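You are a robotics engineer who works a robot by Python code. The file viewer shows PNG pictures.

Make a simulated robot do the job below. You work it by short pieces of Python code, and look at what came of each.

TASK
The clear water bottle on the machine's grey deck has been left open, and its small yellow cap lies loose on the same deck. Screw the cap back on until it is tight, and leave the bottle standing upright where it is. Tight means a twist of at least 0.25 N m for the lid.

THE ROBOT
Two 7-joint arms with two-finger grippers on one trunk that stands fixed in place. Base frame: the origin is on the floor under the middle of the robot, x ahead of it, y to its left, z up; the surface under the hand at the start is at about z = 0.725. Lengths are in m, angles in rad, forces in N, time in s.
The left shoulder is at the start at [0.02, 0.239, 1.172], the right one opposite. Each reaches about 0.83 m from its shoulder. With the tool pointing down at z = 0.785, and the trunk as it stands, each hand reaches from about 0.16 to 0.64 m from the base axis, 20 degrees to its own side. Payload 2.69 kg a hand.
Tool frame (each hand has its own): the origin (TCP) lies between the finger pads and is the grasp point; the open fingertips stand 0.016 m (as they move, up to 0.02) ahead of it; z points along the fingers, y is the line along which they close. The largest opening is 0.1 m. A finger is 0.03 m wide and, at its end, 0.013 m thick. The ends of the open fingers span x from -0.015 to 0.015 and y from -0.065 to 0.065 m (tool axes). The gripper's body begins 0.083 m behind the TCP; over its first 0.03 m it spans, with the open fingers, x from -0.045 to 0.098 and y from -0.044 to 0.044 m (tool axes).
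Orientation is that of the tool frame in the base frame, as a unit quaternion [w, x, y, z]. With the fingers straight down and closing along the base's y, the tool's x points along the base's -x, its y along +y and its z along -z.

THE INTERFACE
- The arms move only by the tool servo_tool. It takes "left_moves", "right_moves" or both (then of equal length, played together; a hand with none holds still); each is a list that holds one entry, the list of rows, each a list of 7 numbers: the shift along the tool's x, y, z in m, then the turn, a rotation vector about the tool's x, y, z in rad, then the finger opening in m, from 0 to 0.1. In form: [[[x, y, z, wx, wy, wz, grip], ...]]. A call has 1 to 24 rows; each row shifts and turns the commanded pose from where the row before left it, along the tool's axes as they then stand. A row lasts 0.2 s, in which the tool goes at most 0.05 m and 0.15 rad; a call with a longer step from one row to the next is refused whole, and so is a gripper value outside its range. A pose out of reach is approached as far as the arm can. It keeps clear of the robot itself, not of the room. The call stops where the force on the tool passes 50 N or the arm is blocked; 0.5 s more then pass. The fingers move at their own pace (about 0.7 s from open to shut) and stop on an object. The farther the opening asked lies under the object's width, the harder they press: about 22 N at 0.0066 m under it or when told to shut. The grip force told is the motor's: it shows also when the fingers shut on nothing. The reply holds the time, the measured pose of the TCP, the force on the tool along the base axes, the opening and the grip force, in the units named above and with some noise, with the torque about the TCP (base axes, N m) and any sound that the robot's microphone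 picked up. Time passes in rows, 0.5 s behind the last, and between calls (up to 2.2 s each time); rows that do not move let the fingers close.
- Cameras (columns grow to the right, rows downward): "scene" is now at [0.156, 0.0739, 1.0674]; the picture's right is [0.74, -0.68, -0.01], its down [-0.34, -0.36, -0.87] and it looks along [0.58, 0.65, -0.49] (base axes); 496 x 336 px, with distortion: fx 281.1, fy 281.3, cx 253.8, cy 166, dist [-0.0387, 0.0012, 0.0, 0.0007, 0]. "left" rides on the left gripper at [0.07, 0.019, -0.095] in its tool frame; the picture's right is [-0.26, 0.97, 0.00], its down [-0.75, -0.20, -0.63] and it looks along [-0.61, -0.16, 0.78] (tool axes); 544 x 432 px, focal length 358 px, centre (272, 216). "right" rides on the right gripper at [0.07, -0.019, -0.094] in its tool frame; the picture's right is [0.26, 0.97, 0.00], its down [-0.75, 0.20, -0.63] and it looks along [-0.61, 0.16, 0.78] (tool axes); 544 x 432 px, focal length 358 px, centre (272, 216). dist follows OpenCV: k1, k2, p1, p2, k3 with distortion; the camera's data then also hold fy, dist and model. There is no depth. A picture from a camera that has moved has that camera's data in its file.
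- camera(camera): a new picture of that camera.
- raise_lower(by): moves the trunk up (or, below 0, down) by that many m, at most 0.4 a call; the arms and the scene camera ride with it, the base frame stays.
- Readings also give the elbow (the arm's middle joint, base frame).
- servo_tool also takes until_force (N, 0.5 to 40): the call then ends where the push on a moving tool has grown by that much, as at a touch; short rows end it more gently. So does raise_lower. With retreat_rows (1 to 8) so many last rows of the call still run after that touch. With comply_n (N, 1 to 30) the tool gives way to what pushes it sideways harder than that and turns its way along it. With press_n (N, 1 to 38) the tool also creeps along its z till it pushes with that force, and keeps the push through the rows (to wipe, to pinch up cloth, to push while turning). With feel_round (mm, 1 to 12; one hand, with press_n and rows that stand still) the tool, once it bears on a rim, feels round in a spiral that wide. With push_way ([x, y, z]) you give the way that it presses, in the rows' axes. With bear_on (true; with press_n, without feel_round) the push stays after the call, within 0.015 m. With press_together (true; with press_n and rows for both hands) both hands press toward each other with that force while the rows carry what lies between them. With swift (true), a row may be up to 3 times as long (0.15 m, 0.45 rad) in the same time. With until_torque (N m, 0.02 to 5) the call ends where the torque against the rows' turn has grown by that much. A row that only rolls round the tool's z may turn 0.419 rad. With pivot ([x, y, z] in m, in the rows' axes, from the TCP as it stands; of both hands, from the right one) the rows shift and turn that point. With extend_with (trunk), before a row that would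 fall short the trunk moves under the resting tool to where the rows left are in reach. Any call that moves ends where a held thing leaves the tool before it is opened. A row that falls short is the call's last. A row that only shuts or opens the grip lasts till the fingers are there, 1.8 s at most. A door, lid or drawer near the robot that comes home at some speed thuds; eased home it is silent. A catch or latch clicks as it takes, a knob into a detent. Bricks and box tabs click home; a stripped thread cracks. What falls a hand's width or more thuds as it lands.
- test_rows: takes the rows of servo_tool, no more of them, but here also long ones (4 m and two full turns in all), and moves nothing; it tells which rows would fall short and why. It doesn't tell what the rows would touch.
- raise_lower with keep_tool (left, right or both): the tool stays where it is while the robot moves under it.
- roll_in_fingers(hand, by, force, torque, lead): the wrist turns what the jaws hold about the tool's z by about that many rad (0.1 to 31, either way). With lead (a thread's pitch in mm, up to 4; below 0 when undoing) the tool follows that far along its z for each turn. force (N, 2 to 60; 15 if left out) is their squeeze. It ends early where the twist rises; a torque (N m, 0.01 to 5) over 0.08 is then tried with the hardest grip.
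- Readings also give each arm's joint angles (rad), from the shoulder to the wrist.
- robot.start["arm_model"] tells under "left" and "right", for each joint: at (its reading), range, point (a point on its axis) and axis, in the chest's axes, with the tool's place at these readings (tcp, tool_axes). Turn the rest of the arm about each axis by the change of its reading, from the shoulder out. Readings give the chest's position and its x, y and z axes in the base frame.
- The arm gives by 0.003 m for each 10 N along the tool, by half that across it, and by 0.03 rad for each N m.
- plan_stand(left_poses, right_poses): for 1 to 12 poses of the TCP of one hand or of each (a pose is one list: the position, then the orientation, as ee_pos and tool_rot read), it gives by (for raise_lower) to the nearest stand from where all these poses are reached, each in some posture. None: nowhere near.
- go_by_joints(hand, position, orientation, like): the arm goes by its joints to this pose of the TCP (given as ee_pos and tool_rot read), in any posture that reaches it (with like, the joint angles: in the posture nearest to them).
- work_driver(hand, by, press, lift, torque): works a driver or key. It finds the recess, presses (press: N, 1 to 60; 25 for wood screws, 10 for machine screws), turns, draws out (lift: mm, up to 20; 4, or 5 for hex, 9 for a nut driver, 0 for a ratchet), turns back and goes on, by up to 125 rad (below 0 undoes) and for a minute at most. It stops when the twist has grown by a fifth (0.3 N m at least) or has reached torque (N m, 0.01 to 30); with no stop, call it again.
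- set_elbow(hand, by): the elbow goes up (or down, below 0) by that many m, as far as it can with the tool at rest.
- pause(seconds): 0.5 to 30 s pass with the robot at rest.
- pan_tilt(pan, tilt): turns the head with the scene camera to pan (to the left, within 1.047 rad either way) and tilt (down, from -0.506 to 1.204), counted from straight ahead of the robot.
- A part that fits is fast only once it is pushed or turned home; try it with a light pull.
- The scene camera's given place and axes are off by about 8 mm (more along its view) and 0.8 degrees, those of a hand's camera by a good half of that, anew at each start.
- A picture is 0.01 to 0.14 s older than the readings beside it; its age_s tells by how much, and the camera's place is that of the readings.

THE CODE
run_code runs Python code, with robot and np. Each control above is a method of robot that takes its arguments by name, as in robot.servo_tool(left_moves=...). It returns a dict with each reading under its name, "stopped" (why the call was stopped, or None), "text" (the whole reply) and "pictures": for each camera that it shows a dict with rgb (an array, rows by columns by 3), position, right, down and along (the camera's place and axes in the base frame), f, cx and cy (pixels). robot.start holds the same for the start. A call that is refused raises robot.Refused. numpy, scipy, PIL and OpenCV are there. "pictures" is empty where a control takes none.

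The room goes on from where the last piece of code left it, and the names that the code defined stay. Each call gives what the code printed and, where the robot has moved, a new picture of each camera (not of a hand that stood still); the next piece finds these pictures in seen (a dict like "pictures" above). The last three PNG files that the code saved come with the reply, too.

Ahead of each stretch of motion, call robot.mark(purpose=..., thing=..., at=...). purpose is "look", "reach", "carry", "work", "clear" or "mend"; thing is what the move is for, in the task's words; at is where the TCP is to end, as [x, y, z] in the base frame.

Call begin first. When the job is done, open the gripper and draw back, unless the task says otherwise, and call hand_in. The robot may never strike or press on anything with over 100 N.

Request:
begin()

```text
The code runs in /workdir/runs/start0.
time: 0.0
left_ee_pos: [0.3381, 0.4477, 1.1524]
left_tool_rot: [-0.011, 0.0, 1.0, -0.002]
left_ft_force: [-0.2, 0.4, 0.7]
left_moment: [0.03, 0.0, 0.01]
left_gripper_width: 0.0999
left_grip_force: 0.0
left_joint angles: [3.0, 0.136, -0.579, 1.888, -0.04, -1.066, -0.574]
left_elbow: [0.0879, 0.2983, 1.4788]
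right_ee_pos: [0.4252, 0.0705, 1.1344]
right_tool_rot: [0.0, 0.0, 1.0, -0.001]
right_ft_force: [-0.7, -0.2, 0.6]
right_moment: [0.01, -0.02, 0.02]
right_gripper_width: 0.1
right_grip_force: 0.1
right_joint angles: [2.073, 0.005, 1.473, 1.347, 2.065, 1.593, -1.819]
right_elbow: [0.3024, -0.2101, 1.3253]
trunk travel left (down, up): [-0.398, 0.292]
chest position: [0.0208, -0.001, 1.1711]
chest axes: [[0.9999, -0.0003, -0.0173], [0.0003, 1.0, -0.0001], [0.0173, 0.0001, 0.9999]]
head pan, tilt: [0.831, 0.503]
at 0 s; pictures: scene, right, left
```

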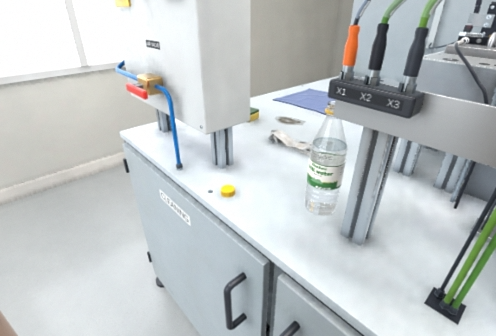

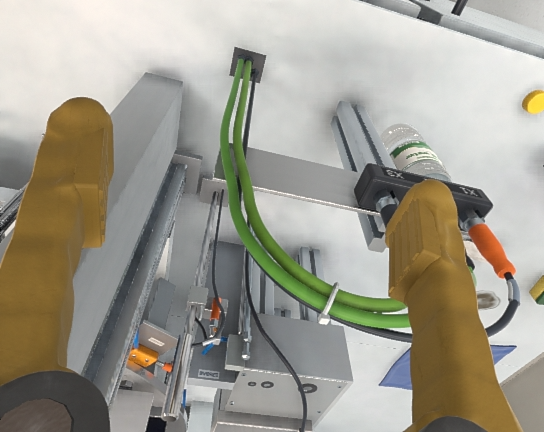

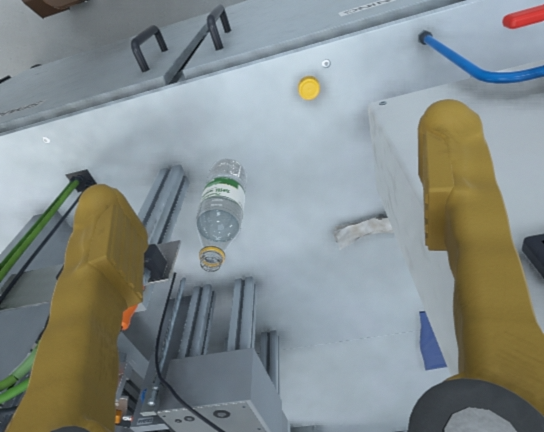

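```python
import cv2, json
from PIL import Image
s=robot.start
print(s.keys())
for k,p in s['pictures'].items():
    print(k,{a:(b if a!='rgb' else b.shape) for a,b in p.items()})
print(s['arm_model'])
def save(p,name,scale=2,box=None):
    im=Image.fromarray(p['rgb'] if isinstance(p,dict) else p)
    if box: im=im.crop(box)
    im=im.resize((int(im.width*scale),int(im.height*scale)),Image.BICUBIC)
    im.save(name)
for k,p in s['pictures'].items(): save(p,k+'0.png',2.5)
```

```text
dict_keys(['stopped', 'text', 'time', 'left_ee_pos', 'left_tool_rot', 'left_ft_force', 'left_moment', 'left_gripper_width', 'left_grip_force', 'left_joint angles', 'left_elbow', 'right_ee_pos', 'right_tool_rot', 'right_ft_force', 'right_moment', 'right_gripper_width', 'right_grip_force', 'right_joint angles', 'right_elbow', 'trunk travel left (down, up)', 'chest position', 'chest axes', 'head pan, tilt', 'pictures', 'arm_model'])
scene {'position': array([0.156 , 0.0739, 1.0674]), 'right': array([ 0.7377, -0.675 , -0.0127]), 'down': array([-0.3403, -0.3556, -0.8705]), 'along': array([ 0.583 ,  0.6465, -0.4921]), 'f': 281.1, 'cx': 253.8, 'cy': 166.0, 'fy': 281.3, 'dist': array([-0.0387,  0.0012,  0.    ,  0.0007,  0.    ]), 'model': 'radial', 'age_s': 0.034, 'rgb': (336, 496, 3)}
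right {'position': array([0.354 , 0.0513, 1.2291]), 'right': array([-2.588e-01,  9.659e-01, -7.000e-04]), 'down': array([0.7501, 0.2015, 0.6299]), 'along': array([ 0.6086,  0.1625, -0.7766]), 'f': 357.6, 'cx': 272.0, 'cy': 216.0, 'age_s': 0.033, 'rgb': (432, 544, 3)}
left {'position': array([0.2702, 0.4661, 1.249 ]), 'right': array([ 0.2583,  0.966 , -0.0091]), 'down': array([ 0.7643, -0.1987,  0.6135]), 'along': array([ 0.5909, -0.1654, -0.7896]), 'f': 357.6, 'cx': 272.0, 'cy': 216.0, 'age_s': 0.029, 'rgb': (432, 544, 3)}
{'left': {'at': [3.00057, 0.13561, -0.5798, 1.8888, -0.03962, -1.06622, -0.57352], 'range': [[-1.15192, 2.96706], [-0.40143, 2.56563], [-2.56563, 2.56563], [0.03491, 2.51327], [-2.86234, 2.86234], [-2.00713, 2.00713], [-3.00197, 3.00197]], 'point': [[-0.0002, 0.1697, 0.0004], [-0.0002, 0.2387, 0.0004], [0.0116, 0.2518, 0.0955], [0.0635, 0.2983, 0.3122], [0.1451, 0.3522, 0.293], [0.2952, 0.448, 0.1968], [0.2959, 0.4479, 0.1418]], 'axis': [[0.0, -1.0, -0.0001], [-0.9924, 0.0, 0.1234], [-0.1223, -0.1351, -0.9833], [-0.5576, 0.8289, -0.0445], [-0.7416, -0.4734, 0.4753], [0.5424, -0.8401, 0.0097], [-0.013, 0.0031, 0.9999]], 'slides': [False, False, False, False, False, False, False], 'tcp': [0.2979, 0.4474, -0.0082], 'tool_axes': [[-0.9999, 0.0002, -0.013], [0.0002, 1.0, -0.0031], [0.013, -0.0031, -0.9999]]}, 'right': {'at': [2.07363, 0.00454, 1.47236, 1.3467, 2.0642, 1.59331, -1.81881], 'range': [[-1.15192, 2.96706], [-0.40143, 2.56563], [-2.56563, 2.56563], [0.03491, 2.51327], [-2.86234, 2.86234], [-2.00713, 2.00713], [-3.00197, 3.00197]], 'point': [[-0.0002, -0.1699, 0.0004], [-0.0002, -0.2389, 0.0004], [0.0837, -0.2393, 0.0485], [0.2811, -0.2109, 0.1582], [0.3291, -0.1253, 0.1759], [0.3785, 0.0708, 0.1819], [0.3804, 0.0707, 0.1269]], 'axis': [[0.0, -1.0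, -0.0001], [0.497, 0.0001, -0.8678], [0.8678, -0.0046, 0.4969], [-0.4942, 0.0982, 0.8638], [0.2444, 0.9692, 0.0296], [-0.9689, 0.2453, -0.0339], [0.0346, -0.0014, -0.9994]], 'slides': [False, False, False, False, False, False, False], 'tcp': [0.3856, 0.0705, -0.023], 'tool_axes': [[-0.9994, -0.0002, -0.0346], [-0.0002, 1.0, -0.0014], [0.0346, -0.0014, -0.9994]]}}
at 0 s; pictures: scene0.png, right0.png, left0.png
```

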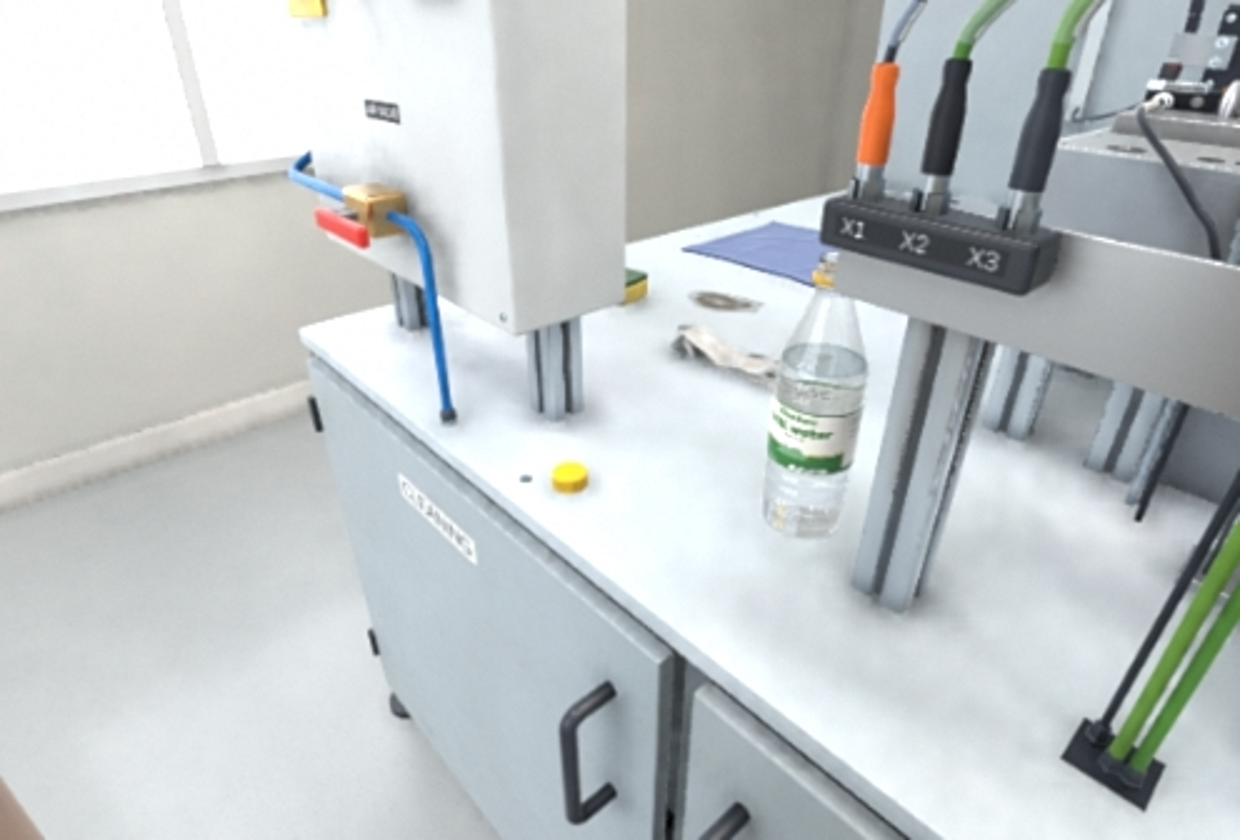

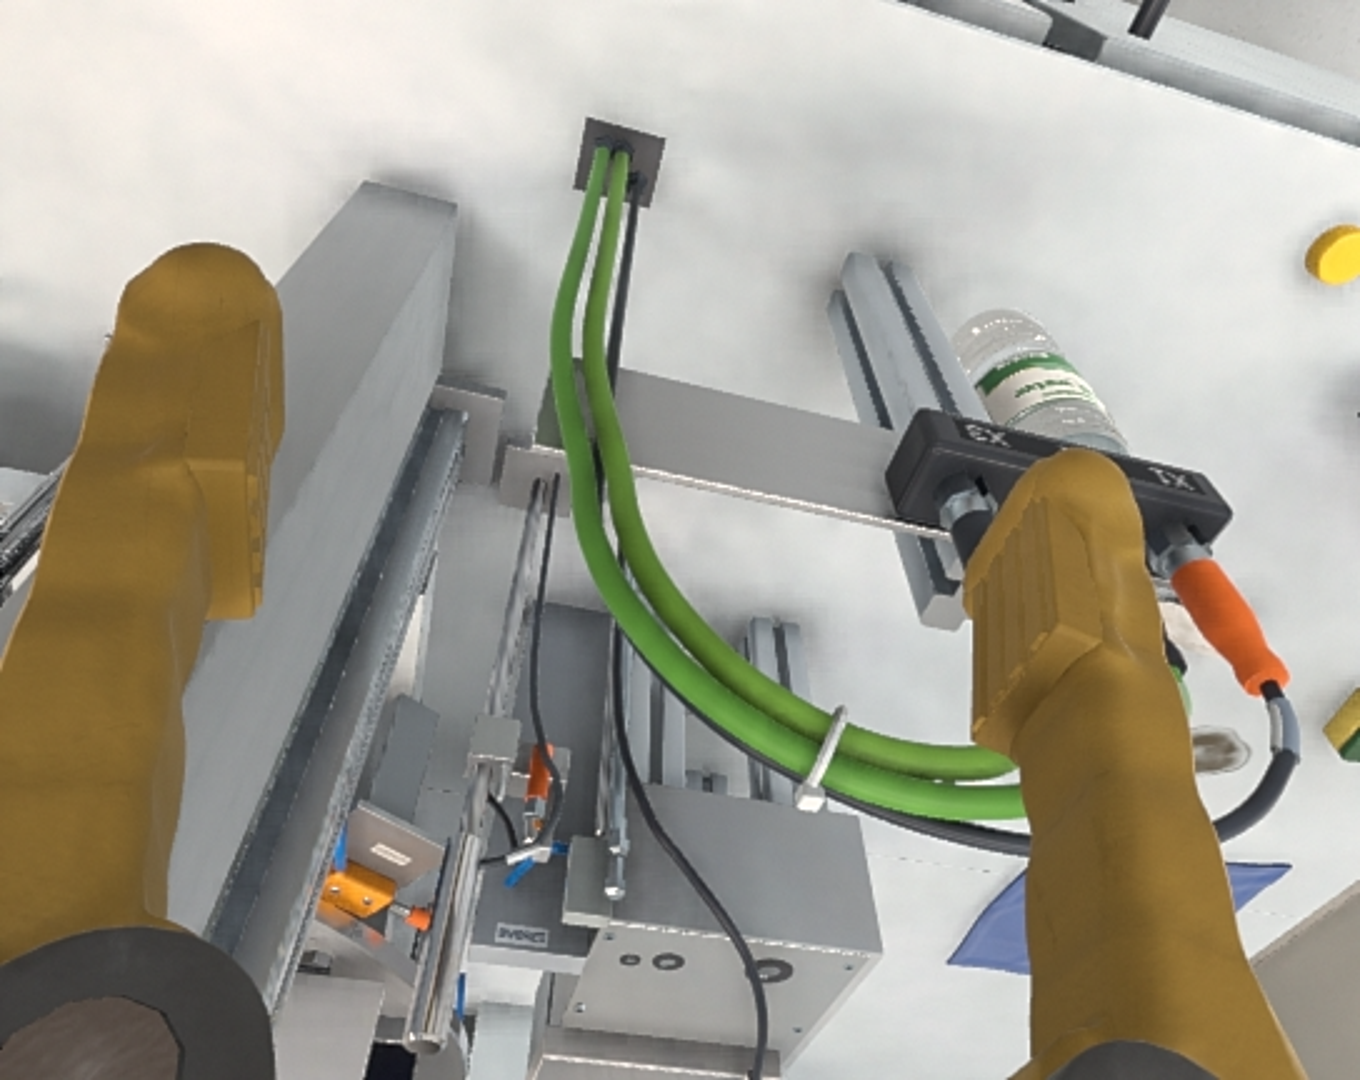

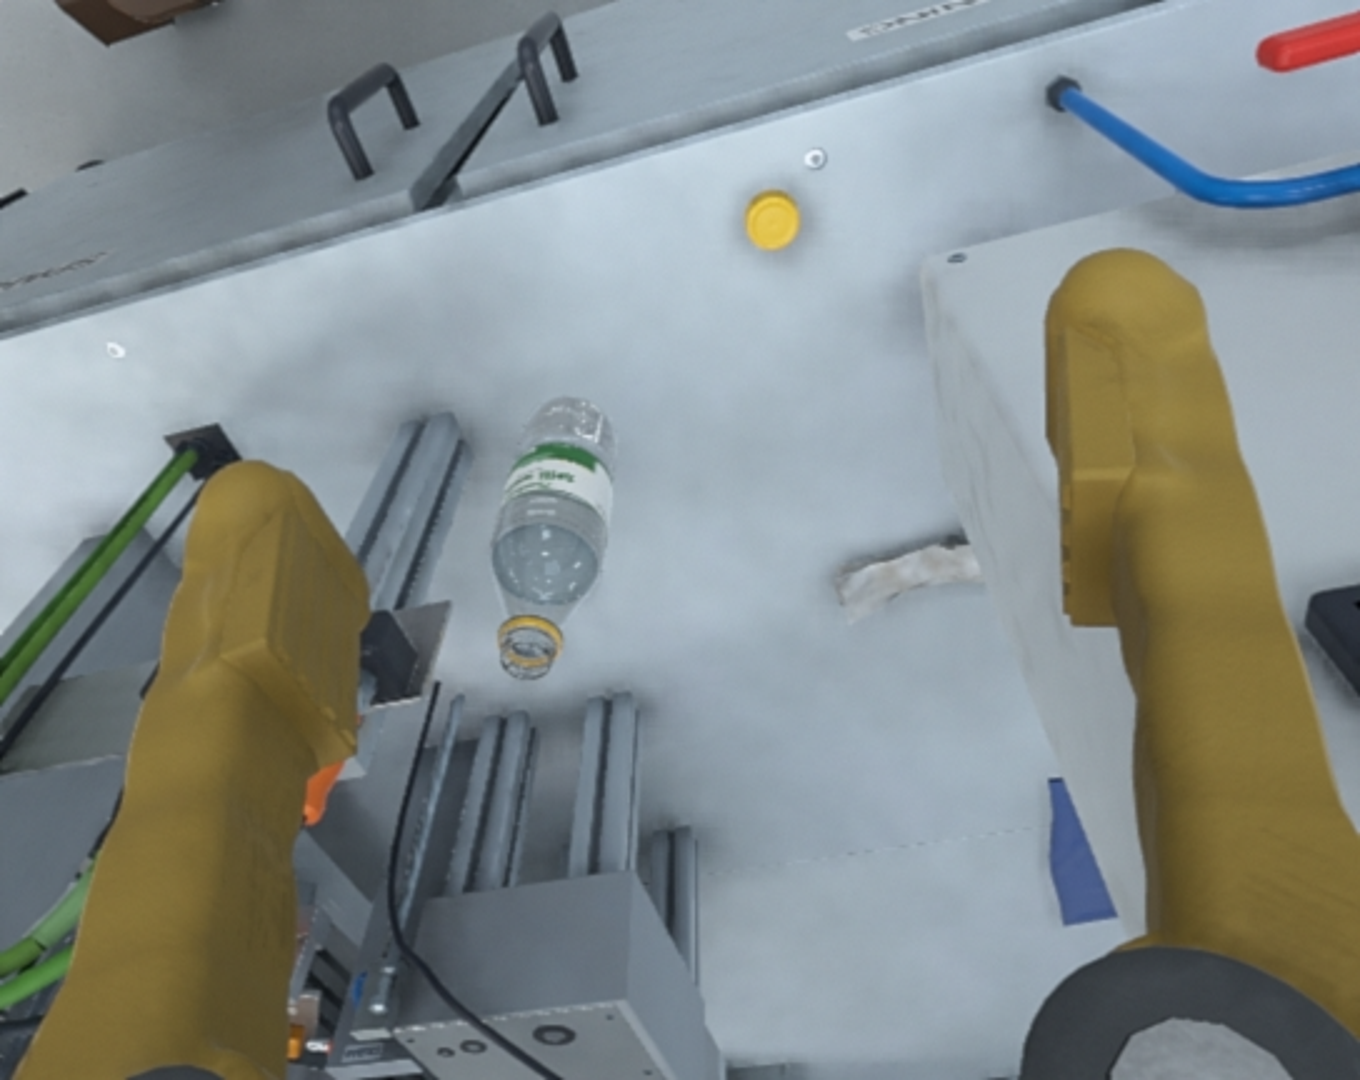

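```python
from scipy.spatial.transform import Rotation as Rot
def ray(p,u,v):
    if 'dist' in p:
        K=np.array([[p['f'],0,p['cx']],[0,p['fy'],p['cy']],[0,0,1]])
        x,y=cv2.undistortPoints(np.array([[[u,v]]],float),K,np.array(p['dist'],float))[0,0]
    else:
        x,y=(u-p['cx'])/p['f'],(v-p['cy'])/p['f']
    d=x*np.array(p['right'])+y*np.array(p['down'])+np.array(p['along'])
    return np.array(p['position']),d/np.linalg.norm(d)
def proj(p,X):
    X=np.atleast_2d(X)-p['position']
    c=np.stack([X@p['right'],X@p['down'],X@p['along']],1)
    if 'dist' in p:
        K=np.array([[p['f'],0,p['cx']],[0,p['fy'],p['cy']],[0,0,1]])
        return cv2.projectPoints(c,np.zeros(3),np.zeros(3),K,np.array(p['dist'],float))[0][:,0]
    return np.stack([p['cx']+p['f']*c[:,0]/c[:,2],p['cy']+p['f']*c[:,1]/c[:,2]],1)
def tri(*obs):
    A=np.zeros((3,3));b=np.zeros(3);rs=[]
    for p,u,v in obs:
        o,d=ray(p,u,v);M=np.eye(3)-np.outer(d,d);A+=M;b+=M@o;rs.append((o,M))
    X=np.linalg.solve(A,b)
    return X.round(4),[round(float(np.linalg.norm(M@(X-o))),4) for o,M in rs]
def onz(p,u,v,z):
    o,d=ray(p,u,v);return (o+d*(z-o[2])/d[2]).round(4)
S0,L0,R0=[s['pictures'][k] for k in('scene','left','right')]
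def q(x): return (x+0.5)/2.5-0.5
print('cap top',tri((S0,q(570),q(470)),(L0,q(772),q(222)),(R0,q(1337),q(258))))
print('screw',tri((S0,q(526),q(479)),(L0,q(815),q(158))))
print('neck ring',tri((S0,q(826),q(278)),(L0,q(531),q(640))))
print('hose foot',tri((S0,q(449),q(415)),(L0,q(1062),q(94))))
print('cable plate',tri((S0,q(1112),q(762)),(L0,q(203),q(452)),(R0,q(618),q(163))))
print('bottle bottom',onz(S0,q(803),q(512),.725),onz(L0,q(571),q(438),.725))
print('orange top',tri((S0,q(886),q(66)),(R0,q(1268),q(677))))
print('orange bot',tri((S0,q(873),q(163)),(R0,q(1194),q(575))))
print('block top left front',tri((S0,q(826),q(200)),(R0,q(1231),q(510))))
print('block top right front',tri((S0,q(1030),q(252)),(R0,q(930),q(440))))
print('box corner',tri((S0,q(515),q(334)),(L0,q(925),q(258))))
print('post foot',onz(S0,q(903),q(612),.725),onz(S0,q(853),q(587),.725),onz(L0,q(452),q(413),.725),onz(L0,q(410),q(422),.725),onz(R0,q(852),q(252),.725),onz(R0,q(908),q(263),.725),onz(R0,q(829),q(297),.725))
save(S0,'a.png',8,(280,80,380,230)); save(L0,'b.png',8,(140,140,270,290)); save(L0,'c.png',16,(285,55,340,110))
```

```text
cap top (array([0.4444, 0.4677, 0.7368]), [0.007, 0.0009, 0.0073])
screw (array([0.4166, 0.4986, 0.7317]), [0.0021, 0.0021])
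neck ring (array([0.5478, 0.3138, 0.9241]), [0.0067, 0.0067])
hose foot (array([0.4162, 0.6261, 0.7414]), [0.0013, 0.0013])
cable plate (array([0.5007, 0.0624, 0.7251]), [0.0118, 0.0052, 0.0071])
bottle bottom [0.5531 0.3169 0.725 ] [0.5577 0.3068 0.725 ]
orange top (array([0.5008, 0.2706, 1.0482]), [0.0004, 0.0004])
orange bot (array([0.5013, 0.2701, 1.0021]), [0.0003, 0.0003])
block top left front (array([0.4843, 0.2838, 0.9831]), [0.0012, 0.0012])
block top right front (array([0.4887, 0.1769, 0.9762]), [0.0033, 0.0033])
box corner (array([0.4405, 0.5325, 0.8458]), [0.0013, 0.0013])
post foot [0.5116 0.2065 0.725 ] [0.5082 0.2425 0.725 ] [0.5191 0.236  0.725 ] [0.5183 0.2057 0.725 ] [0.5169 0.1966 0.725 ] [0.5146 0.2304 0.725 ] [0.546  0.1936 0.725 ]
at 0 s; pictures: a.png, b.png, c.png
```

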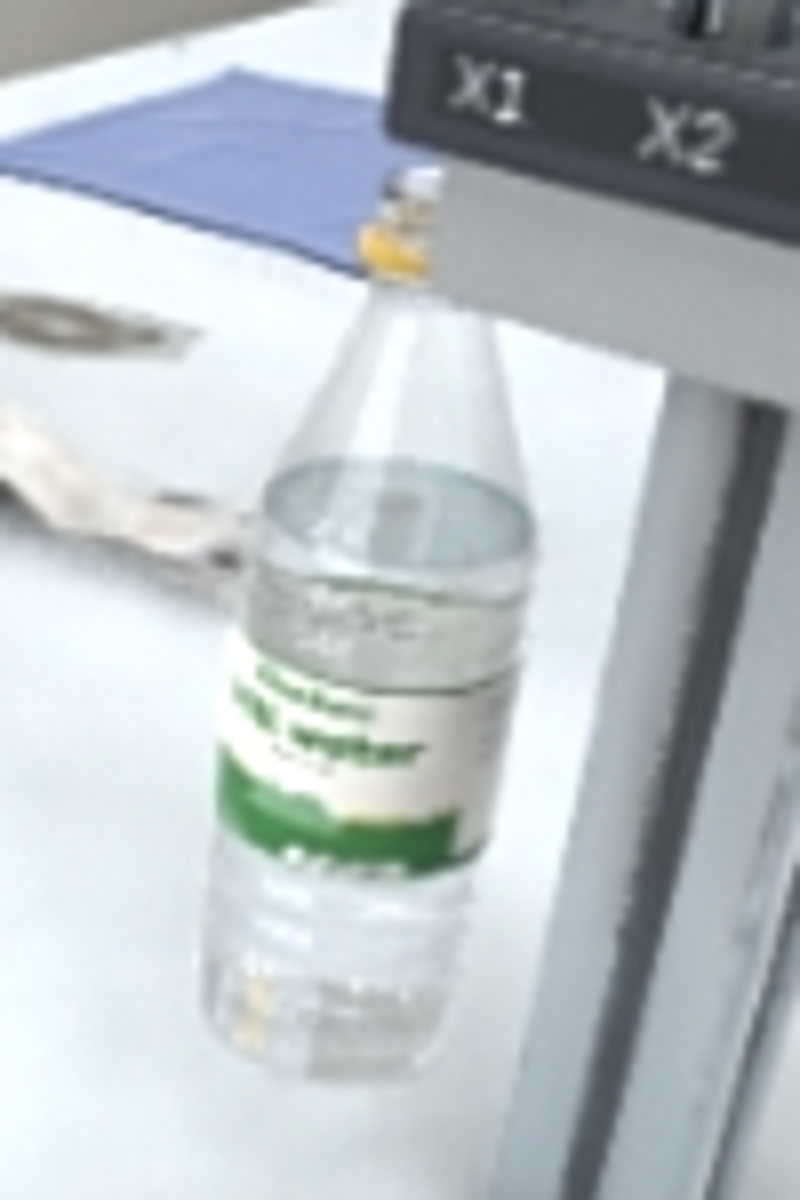

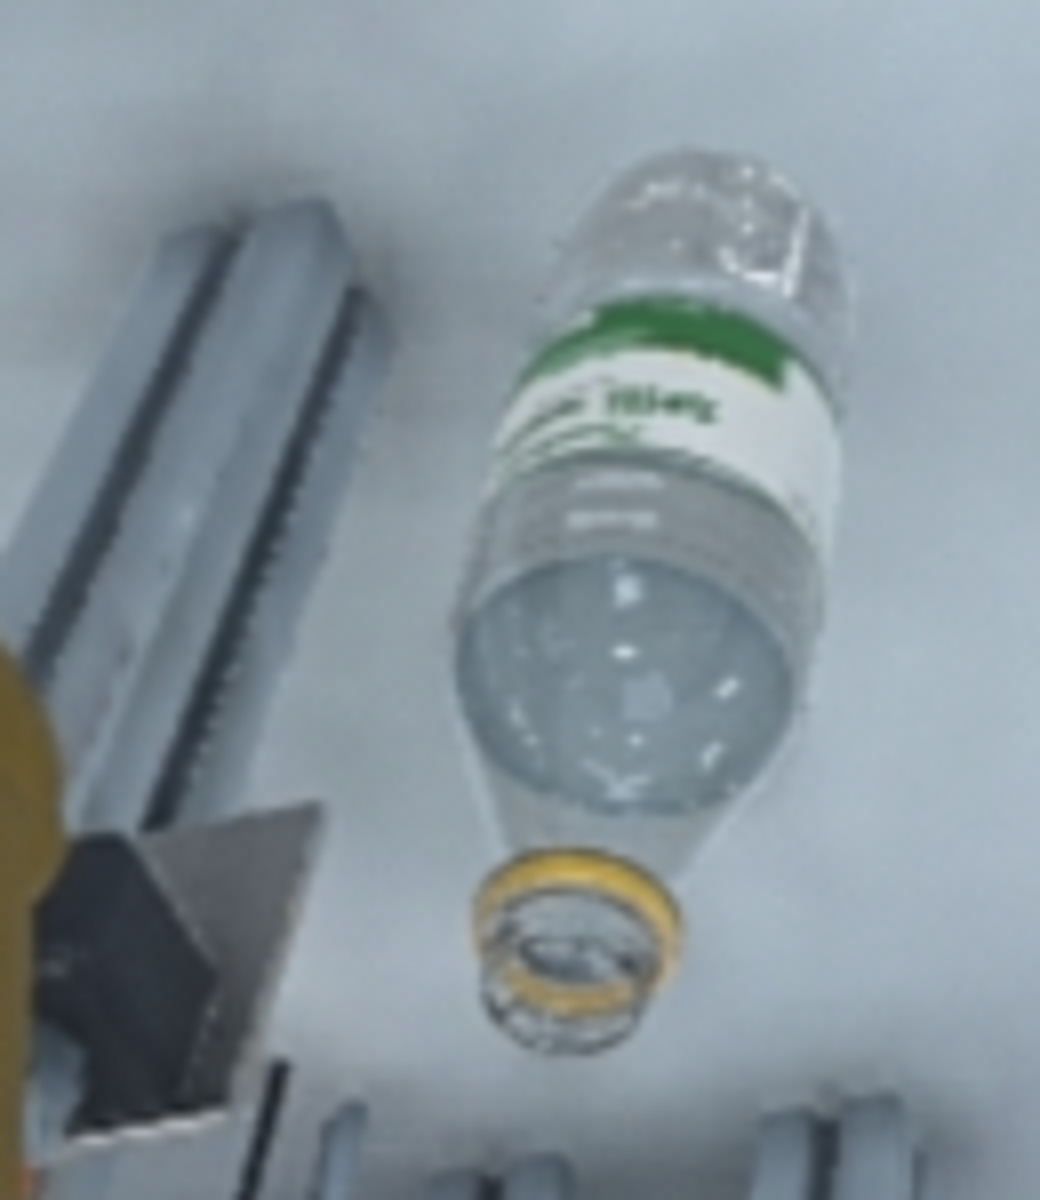

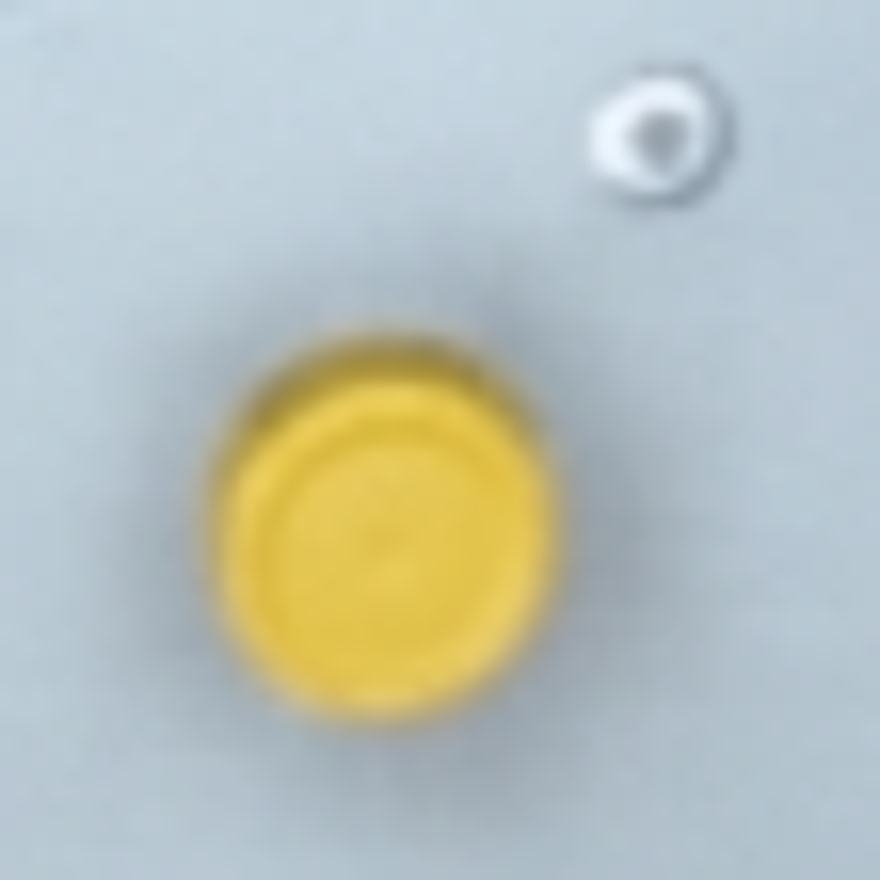

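```python
def quat(R):
    x,y,z,w=Rot.from_matrix(R).as_quat(); return [float(w),float(x),float(y),float(z)]
def mat(qq):
    w,x,y,z=qq; return Rot.from_quat([x,y,z,w]).as_matrix()
def Rz(a): return Rot.from_rotvec([0,0,a]).as_matrix()
DOWN=np.diag([-1.,1,-1])
def down(yaw): return Rz(np.radians(yaw))@DOWN
def side(yaw,pitch,camup=True):
    a,b=np.radians(yaw),np.radians(pitch)
    z=np.array([np.cos(a)*np.cos(b),np.sin(a)*np.cos(b),-np.sin(b)])
    x=np.array([np.cos(a)*np.sin(b),np.sin(a)*np.sin(b),np.cos(b)])
    if not camup: x=-x
    return np.stack([x,np.cross(z,x),z],1)
def pose(p,R): return [float(v) for v in p]+quat(R)
B=np.array([0.552,0.31])
for yaw in (0,10,20,30,40):
    for z in (0.80,0.84):
        r=robot.plan_stand(right_poses=[pose([*B,z],side(yaw,0))])
        r2=robot.plan_stand(right_poses=[pose([*B,z],side(yaw,0))],left_poses=[pose([*B,0.96],down(-90))])
        print(yaw,z,r['text'],'|',r2['text'])
```

```text
0 0.8 by: None | by: None
0 0.84 by: None | by: None
10 0.8 by: None | by: None
10 0.84 by: None | by: None
20 0.8 by: None | by: None
20 0.84 by: None | by: None
30 0.8 by: None | by: None
30 0.84 by: None | by: None
40 0.8 by: -0.3 | by: None
40 0.84 by: -0.3 | by: None
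at 0 s; pictures: scene
```

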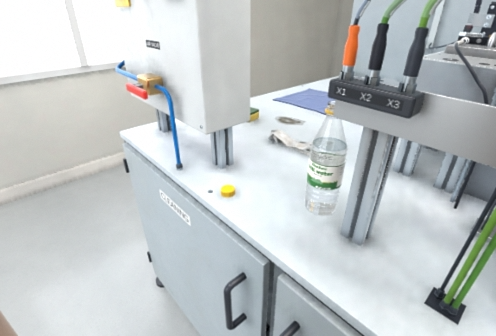

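```python
from scipy.optimize import least_squares
AM=s['arm_model']
def fk(hand,qj,chest=None,axes=None):
    m=AM[hand];R=np.eye(3);t=np.zeros(3);pts=[]
    for i in range(7):
        p=R@np.array(m['point'][i])+t;a=R@np.array(m['axis'][i]);a/=np.linalg.norm(a)
        pts.append(p)
        Ri=Rot.from_rotvec(a*(qj[i]-m['at'][i])).as_matrix()
        R=Ri@R;t=Ri@(t-p)+p
    tcp=R@np.array(m['tcp'])+t;T=R@np.array(m['tool_axes']).T
    c=np.array(s['chest position'] if chest is None else chest);A=np.array(s['chest axes'] if axes is None else axes).T
    return c+A@tcp,A@T,np.array([c+A@p for p in pts])
for h in('left','right'):
    p,T,pts=fk(h,s[h+'_joint angles']);print(p,s[h+'_ee_pos']);print(T.round(3));print(pts.round(3))
    print(np.linalg.norm(np.diff(pts,axis=0),axis=1))
for yaw in (0,-45,-90,-135,180,90):
    print('left down',yaw,robot.plan_stand(left_poses=[pose([*B,0.955],down(yaw)),pose([*B,0.99],down(yaw))])['text'], robot.plan_stand(left_poses=[pose([.444,.468,0.745],down(yaw))])['text'])
for yaw,pitch in((0,0),(0,20),(-20,0),(-20,20),(-30,30),(-45,30),(-45,45)):
    print('left side',yaw,pitch,robot.plan_stand(left_poses=[pose([*B,0.82],side(yaw,pitch))])['text'])
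```

```text
[0.31902042 0.44631822 1.15767902] [0.3381, 0.4477, 1.1524]
[[-1.     0.002 -0.004]
 [ 0.002  1.    -0.003]
 [ 0.004 -0.003 -1.   ]]
[[0.021 0.169 1.171]
 [0.021 0.238 1.171]
 [0.034 0.251 1.266]
 [0.09  0.297 1.482]
 [0.171 0.351 1.461]
 [0.32  0.447 1.363]
 [0.32  0.447 1.308]]
[0.069      0.09672531 0.22763961 0.09966501 0.20239863 0.05500728]
[0.40577281 0.06947114 1.14137908] [0.4252, 0.0705, 1.1344]
[[-1.    -0.     0.016]
 [-0.     1.    -0.   ]
 [-0.016 -0.    -1.   ]]
[[ 0.021 -0.171  1.172]
 [ 0.021 -0.24   1.172]
 [ 0.105 -0.24   1.218]
 [ 0.305 -0.212  1.324]
 [ 0.353 -0.127  1.341]
 [ 0.402  0.07   1.346]
 [ 0.403  0.07   1.291]]
[0.069      0.09671561 0.22762366 0.09972432 0.20231625 0.05503563]
left down 0 by: 0.0 by: -0.1
left down -45 by: 0.0 by: -0.1
left down -90 by: 0.0 by: -0.1
left down -135 by: 0.0 by: -0.1
left down 180 by: 0.0 by: -0.1
left down 90 by: 0.0 by: -0.1
left side 0 0 by: 0.0
left side 0 20 by: 0.0
left side -20 0 by: -0.1
left side -20 20 by: 0.0
left side -30 30 by: 0.0
left side -45 30 by: -0.1
left side -45 45 by: -0.1
at 0 s; pictures: scene
```

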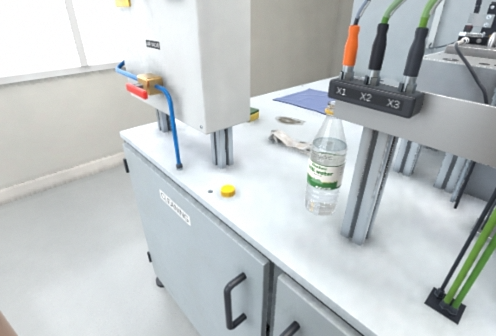

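```python
def grab(cam,n=6):
    ps=[robot.camera(camera=cam) for _ in range(n)]
    p=dict(ps[-1]['pictures'][cam])
    p['rgb']=np.mean([x['pictures'][cam]['rgb'].astype(float) for x in ps],0).round().astype(np.uint8)
    for k in('position','right','down','along'): p[k]=np.mean([x['pictures'][cam][k] for x in ps],0)
    p['reads']=[{k:v for k,v in x.items() if k!='pictures'} for x in ps]
    return p
S0=grab('scene');L0=grab('left');R0=grab('right')
print(L0['reads'][-1]['text'])
print([r.get('left_ee_pos') for r in L0['reads']])
robot.mark(purpose='look',thing='the space above the water bottle',at=s['left_ee_pos'])
r=robot.pan_tilt(pan=0.831,tilt=0.12)
print(r['text'])
S1=grab('scene');print({k:S1[k] for k in('position','along')})
save(S1,'a.png',2.5)
```

```text
taken
[None, None, None, None, None, None]
time: 1.2
left_ee_pos: [0.3375, 0.4455, 1.1508]
left_tool_rot: [-0.012, -0.001, 1.0, -0.003]
left_ft_force: [-0.2, 0.4, -0.4]
left_moment: [0.0, 0.0, -0.02]
left_gripper_width: 0.0999
left_grip_force: 0.1
left_joint angles: [3.0, 0.136, -0.578, 1.892, -0.038, -1.065, -0.572]
left_elbow: [0.0879, 0.2983, 1.4788]
right_ee_pos: [0.426, 0.0702, 1.1335]
right_tool_rot: [-0.001, 0.0, 1.0, -0.001]
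right_ft_force: [0.0, -0.1, -0.2]
right_moment: [0.01, -0.03, 0.02]
right_gripper_width: 0.1
right_grip_force: 0.1
right_joint angles: [2.072, 0.005, 1.471, 1.347, 2.065, 1.593, -1.819]
right_elbow: [0.3049, -0.2112, 1.324]
trunk travel left (down, up): [-0.398, 0.292]
chest position: [0.0208, -0.001, 1.1711]
chest axes: [[0.9999, -0.0003, -0.0172], [0.0003, 1.0, -0.0001], [0.0172, 0.0001, 0.9999]]
head pan, tilt: [0.799, 0.119]
cut short: leg 1
{'position': array([0.1608, 0.0737, 1.1067]), 'along': array([ 0.6901,  0.7117, -0.1311])}
at 1 s; pictures: scene, a.png
```

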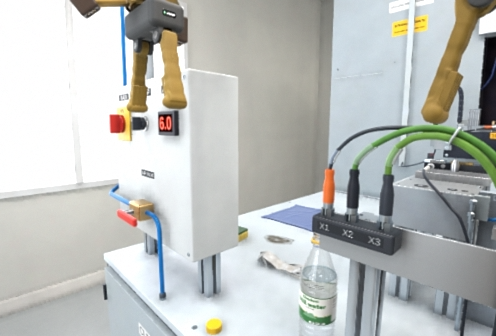

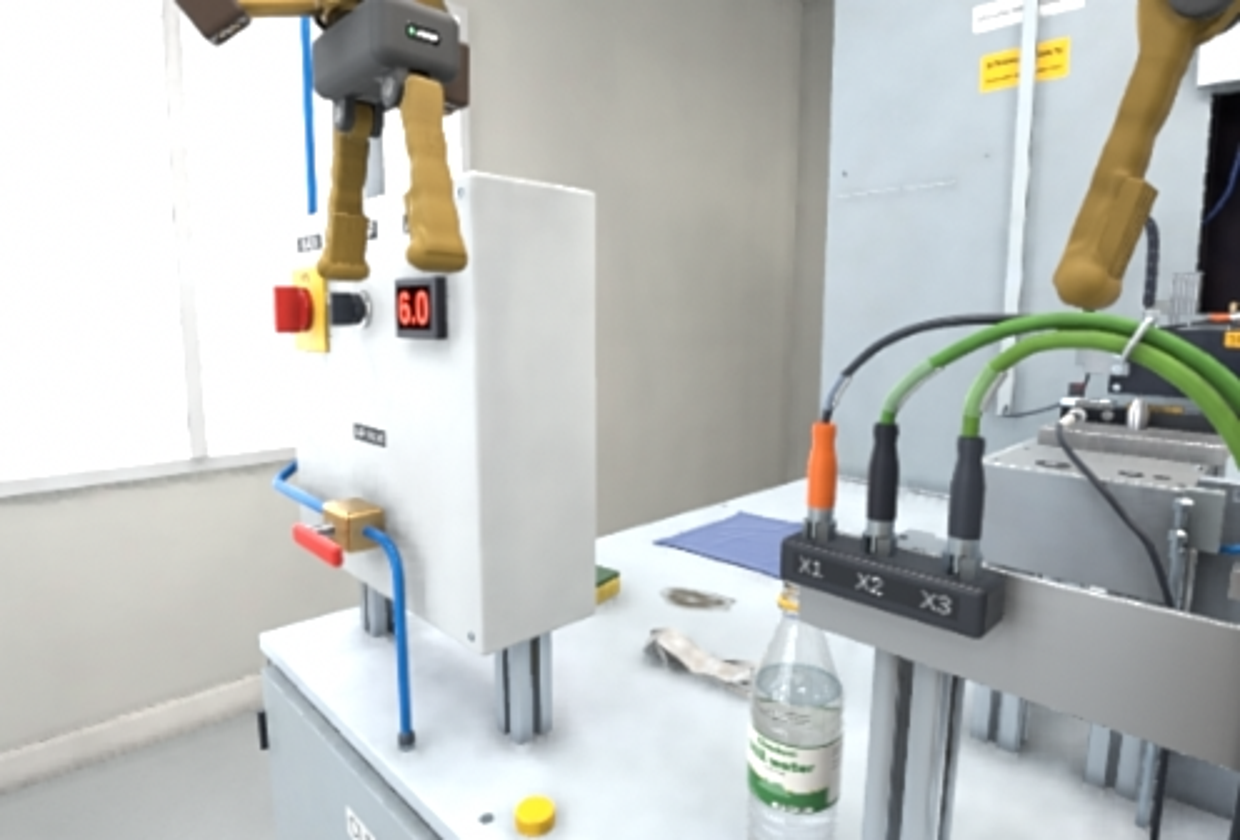

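```python
last=r
def cur(hand='left',r=None):
    r=r or last
    return np.array(r[hand+'_ee_pos']),mat(r[hand+'_tool_rot'])
p,R=cur()
for y in(-.057,.057): print('tip',(proj(S1,p+R@[0,y,0.016])+.5)*2.5)
print('cam',(proj(S1,p+R@[.07,.019,-.095])+.5)*2.5)
pr,Rr=cur('right');print('right tip',(proj(S1,pr+Rr@[0,.057,0.016])+.5)*2.5)
def onx(p,u,v,x):
    o,d=ray(p,u,v);return (o+d*(x-o[0])/d[0]).round(4)
print('box top',onx(S1,q(472),q(173),.44),'box bottom',onx(S1,q(483),q(653),.44),tri((S1,q(483),q(653)),(L0,q(925),q(258))))
print('display',onx(S1,q(440),q(277),.43),onx(S1,q(440),q(338),.43))
print('plate low corner',tri((S0,q(836),q(292)),(S1,q(800),q(618)),(L0,q(452),q(601))))
def rows_to(p0,R0,g0,wps,vmax=0.03,wmax=0.12):
    rows=[];p,R,g=np.array(p0,float),R0.copy(),g0
    for (p1,R1,g1) in wps:
        p1=np.array(p1,float);rv=Rot.from_matrix(R.T@R1).as_rotvec()
        n=max(1,int(np.ceil(max(np.linalg.norm(p1-p)/vmax,np.linalg.norm(rv)/wmax)-1e-9)))
        dp=(p1-p)/n
        for i in range(n):
            rows.append([*map(float,R.T@dp),*map(float,rv/n),float(g1)])
            R=R@Rot.from_rotvec(rv/n).as_matrix()
        p,g=p1,g1
    return rows
for yaw in (0,-15,15):
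    rows=rows_to(p,R,.1,[([.39,.455,.90],down(yaw),.06),([.444,.468,.79],down(yaw),.06),([.444,.468,.745],down(yaw),.06)])
    print(len(rows),robot.test_rows(left_moves=[rows])['text'])
save(S1,'a.png',8,(50,0,220,125))
```

```text
tip [[445.0301913  267.33489053]]
tip [[350.98388283 281.36978756]]
cam [[234.68768062  40.40605017]]
right tip [[1115.18791664  285.13701309]]
box top [0.44   0.527  1.2151] box bottom [0.44   0.5401 0.8469] (array([0.4372, 0.5317, 0.8518]), [0.002, 0.002])
display [0.43   0.5613 1.1431] [0.43   0.5655 1.0972]
plate low corner (array([0.5105, 0.2887, 0.9302]), [0.0046, 0.0045, 0.0055])
16 every row is in reach
16 every row is in reach
16 every row is in reach
at 1 s; pictures: scene, a.png
```

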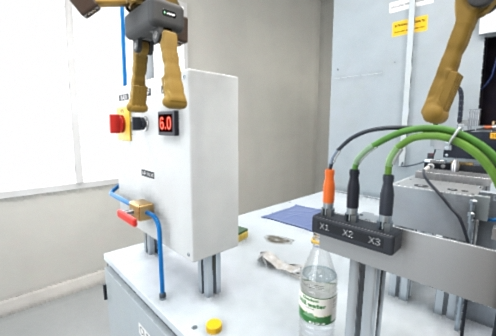

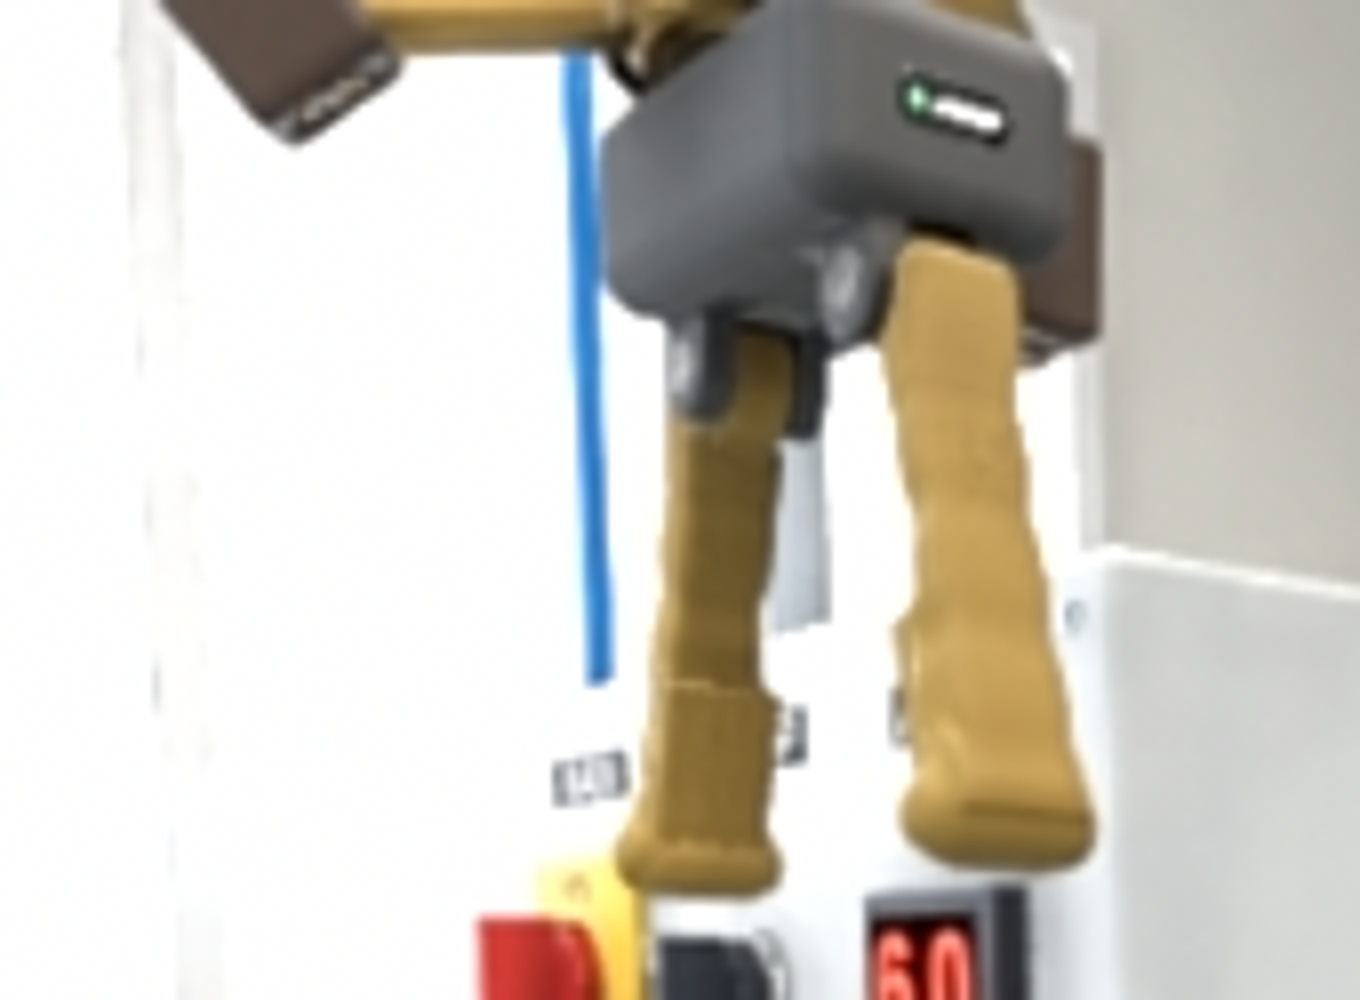

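```python
LOG=[]
def show(r):
    print({k:r.get(k) for k in('time','stopped','left_ee_pos','left_tool_rot','left_ft_force','left_moment','left_gripper_width','left_grip_force','left_joint angles','left_elbow','chest position')})
    extra=[l for l in r['text'].split('\n') if not l.startswith(('left_','right_','time','chest','trunk','head'))]
    if extra: print(extra)
def servo(rows,**kw):
    global last
    last=robot.servo_tool(left_moves=[rows],**kw);LOG.append(last);show(last);return last
def go(wps,vmax=0.03,wmax=0.12,**kw):
    p,R=cur();return servo(rows_to(p,R,0,wps,vmax,wmax),**kw)
robot.mark(purpose='reach',thing='yellow cap',at=[.444,.468,.746])
go([([.385,.452,.93],down(0),.065)])
L1=grab('left');S2=grab('scene');save(S2,'a.png',2.5);save(L1,'b.png',2.5)
print(fk('left',last['left_joint angles'],last['chest position'],last['chest axes'])[:2])
```

```text
{'time': 4.2, 'stopped': None, 'left_ee_pos': [0.3842, 0.4563, 0.9328], 'left_tool_rot': [0.003, 0.001, 1.0, 0.001], 'left_ft_force': [0.1, 0.0, 0.2], 'left_moment': [0.02, 0.0, 0.02], 'left_gripper_width': 0.0645, 'left_grip_force': 0.0, 'left_joint angles': [2.485, 0.354, -0.447, 1.911, 0.058, -0.48, -0.613], 'left_elbow': [0.2219, 0.3611, 1.3929], 'chest position': [0.0208, -0.001, 1.1712]}
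["left joints allow a turn about the tool's z of: [3.316, -4.363]"]
(array([0.36802802, 0.45460133, 0.9390687 ]), array([[-9.99812525e-01, -2.91669638e-04,  2.09718373e-02],
       [-2.33575020e-04,  1.00000445e+00,  8.52779817e-04],
       [-2.09712803e-02,  7.48052018e-04, -9.99817028e-01]]))
at 4 s; pictures: scene, left, a.png, b.png
```

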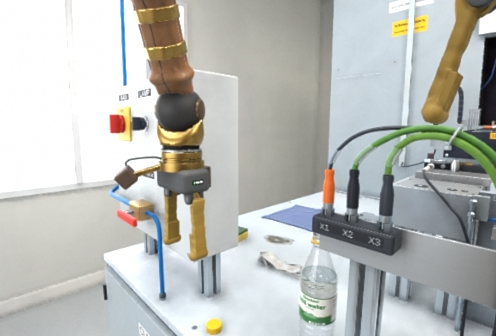

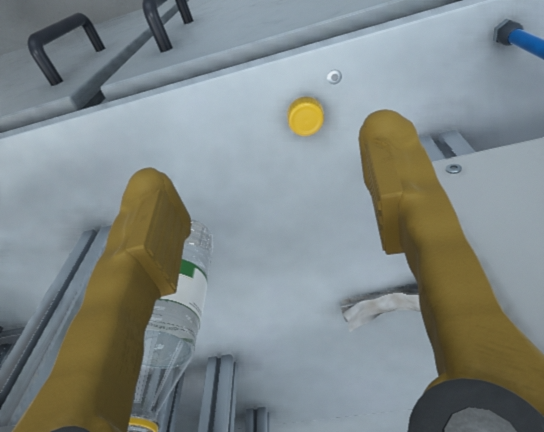

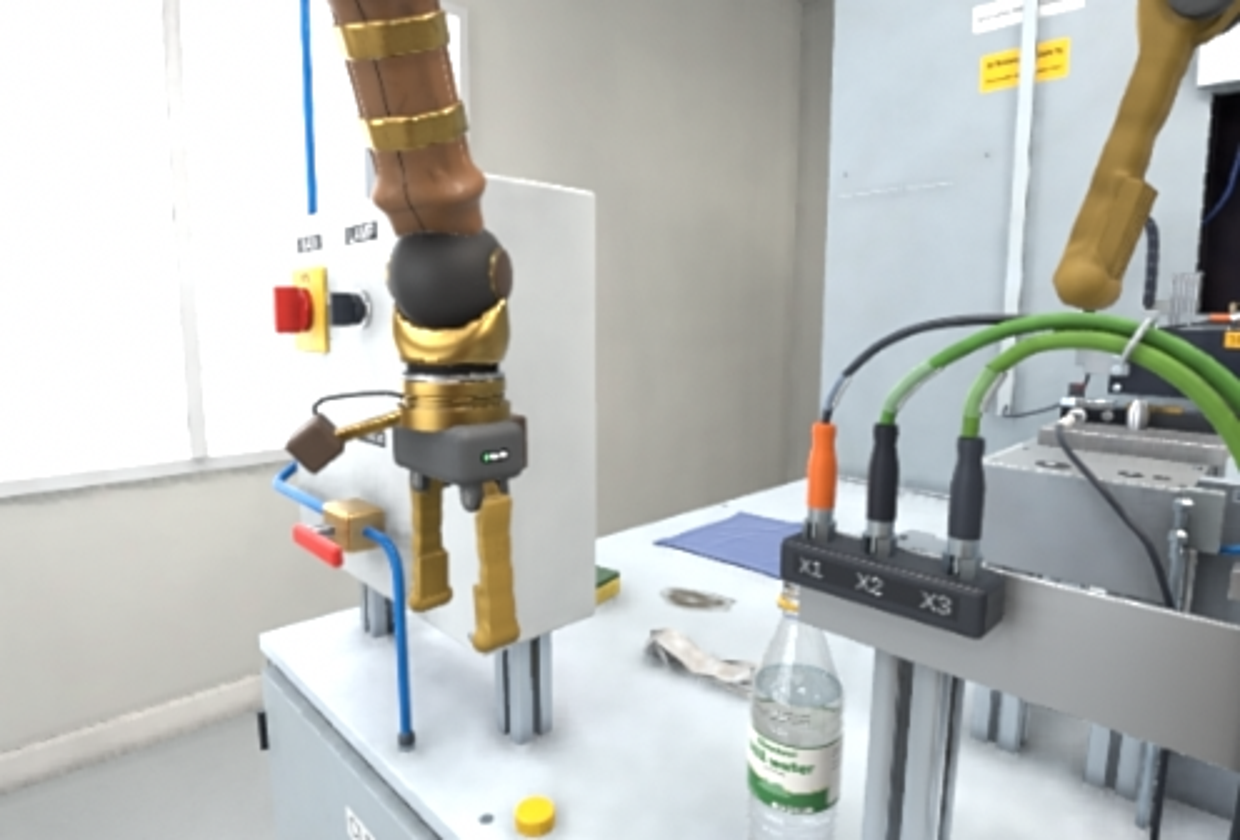

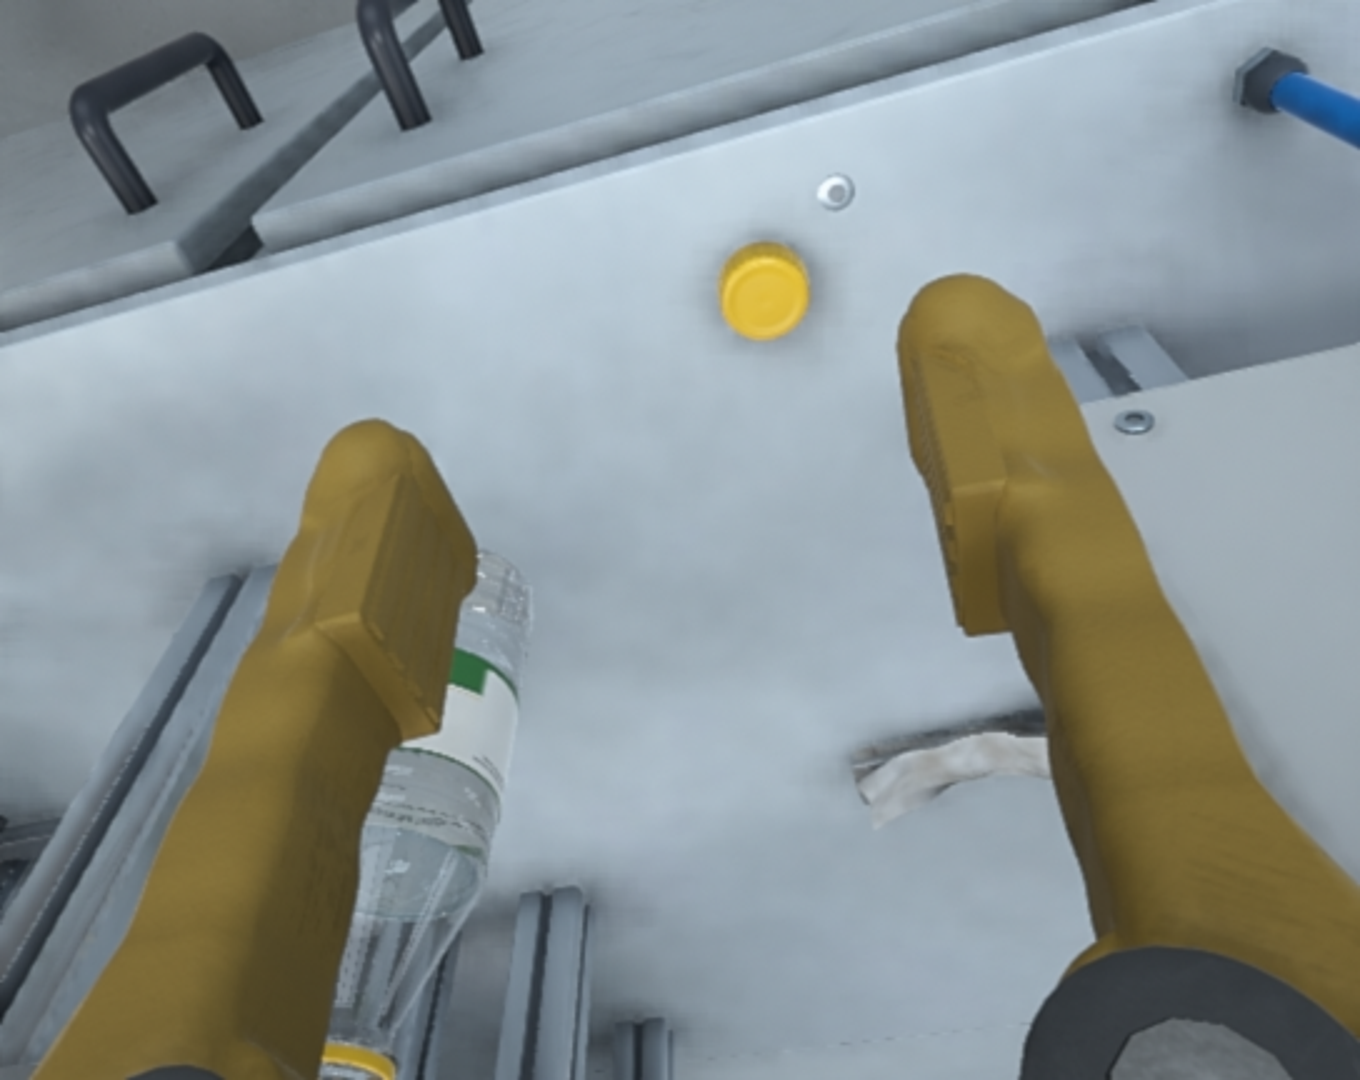

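```python
print('cap',tri((L0,285+385/16-.5,55+550/16-.5),(L1,q(764),q(298))))
print('screw',tri((L0,285+665/16-.5,55+137/16-.5),(L1,q(836),q(192))))
print('box screw',tri((L0,q(957),q(259)),(L1,q(1134),q(421))))
print('handle1',tri((L0,q(361),q(175)),(L1,q(141),q(206))),tri((L0,q(547),q(121)),(L1,q(415),q(125))))
for P in (L0,L1): print(P['position'],P['right'],P['down'],P['along'])
p,R=cur();print(R.T@(L1['position']-p),R.T@L1['right'],R.T@L1['down'],R.T@L1['along'])
save(L1,'a.png',8,(100,160,230,310));save(L1,'b.png',8,(340,100,470,270));save(L1,'c.png',16,(280,60,350,145))
```

```text
cap (array([0.4399, 0.4684, 0.7541]), [0.0003, 0.0003])
screw (array([0.4137, 0.4968, 0.7507]), [0.0003, 0.0003])
box screw (array([0.4399, 0.5432, 0.86  ]), [0.0002, 0.0002])
handle1 (array([0.3834, 0.2079, 0.626 ]), [0.0015, 0.0015]) (array([0.3831, 0.3414, 0.6297]), [0.0016, 0.0016])
[0.2702 0.4661 1.249 ] [ 0.2583  0.966  -0.0091] [ 0.7643 -0.1987  0.6135] [ 0.5909 -0.1654 -0.7896]
[0.3144 0.4739 1.0274] [0.2576 0.9662 0.0014] [ 0.747  -0.2001  0.634 ] [ 0.613  -0.1623 -0.7733]
[ 0.0692665   0.01765052 -0.09498195] [-0.25566507  0.96671259  0.00207271] [-0.75118915 -0.19733791 -0.62990287] [-0.60867511 -0.16262826  0.7766401 ]
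at 4 s; pictures: a.png, b.png, c.png
```

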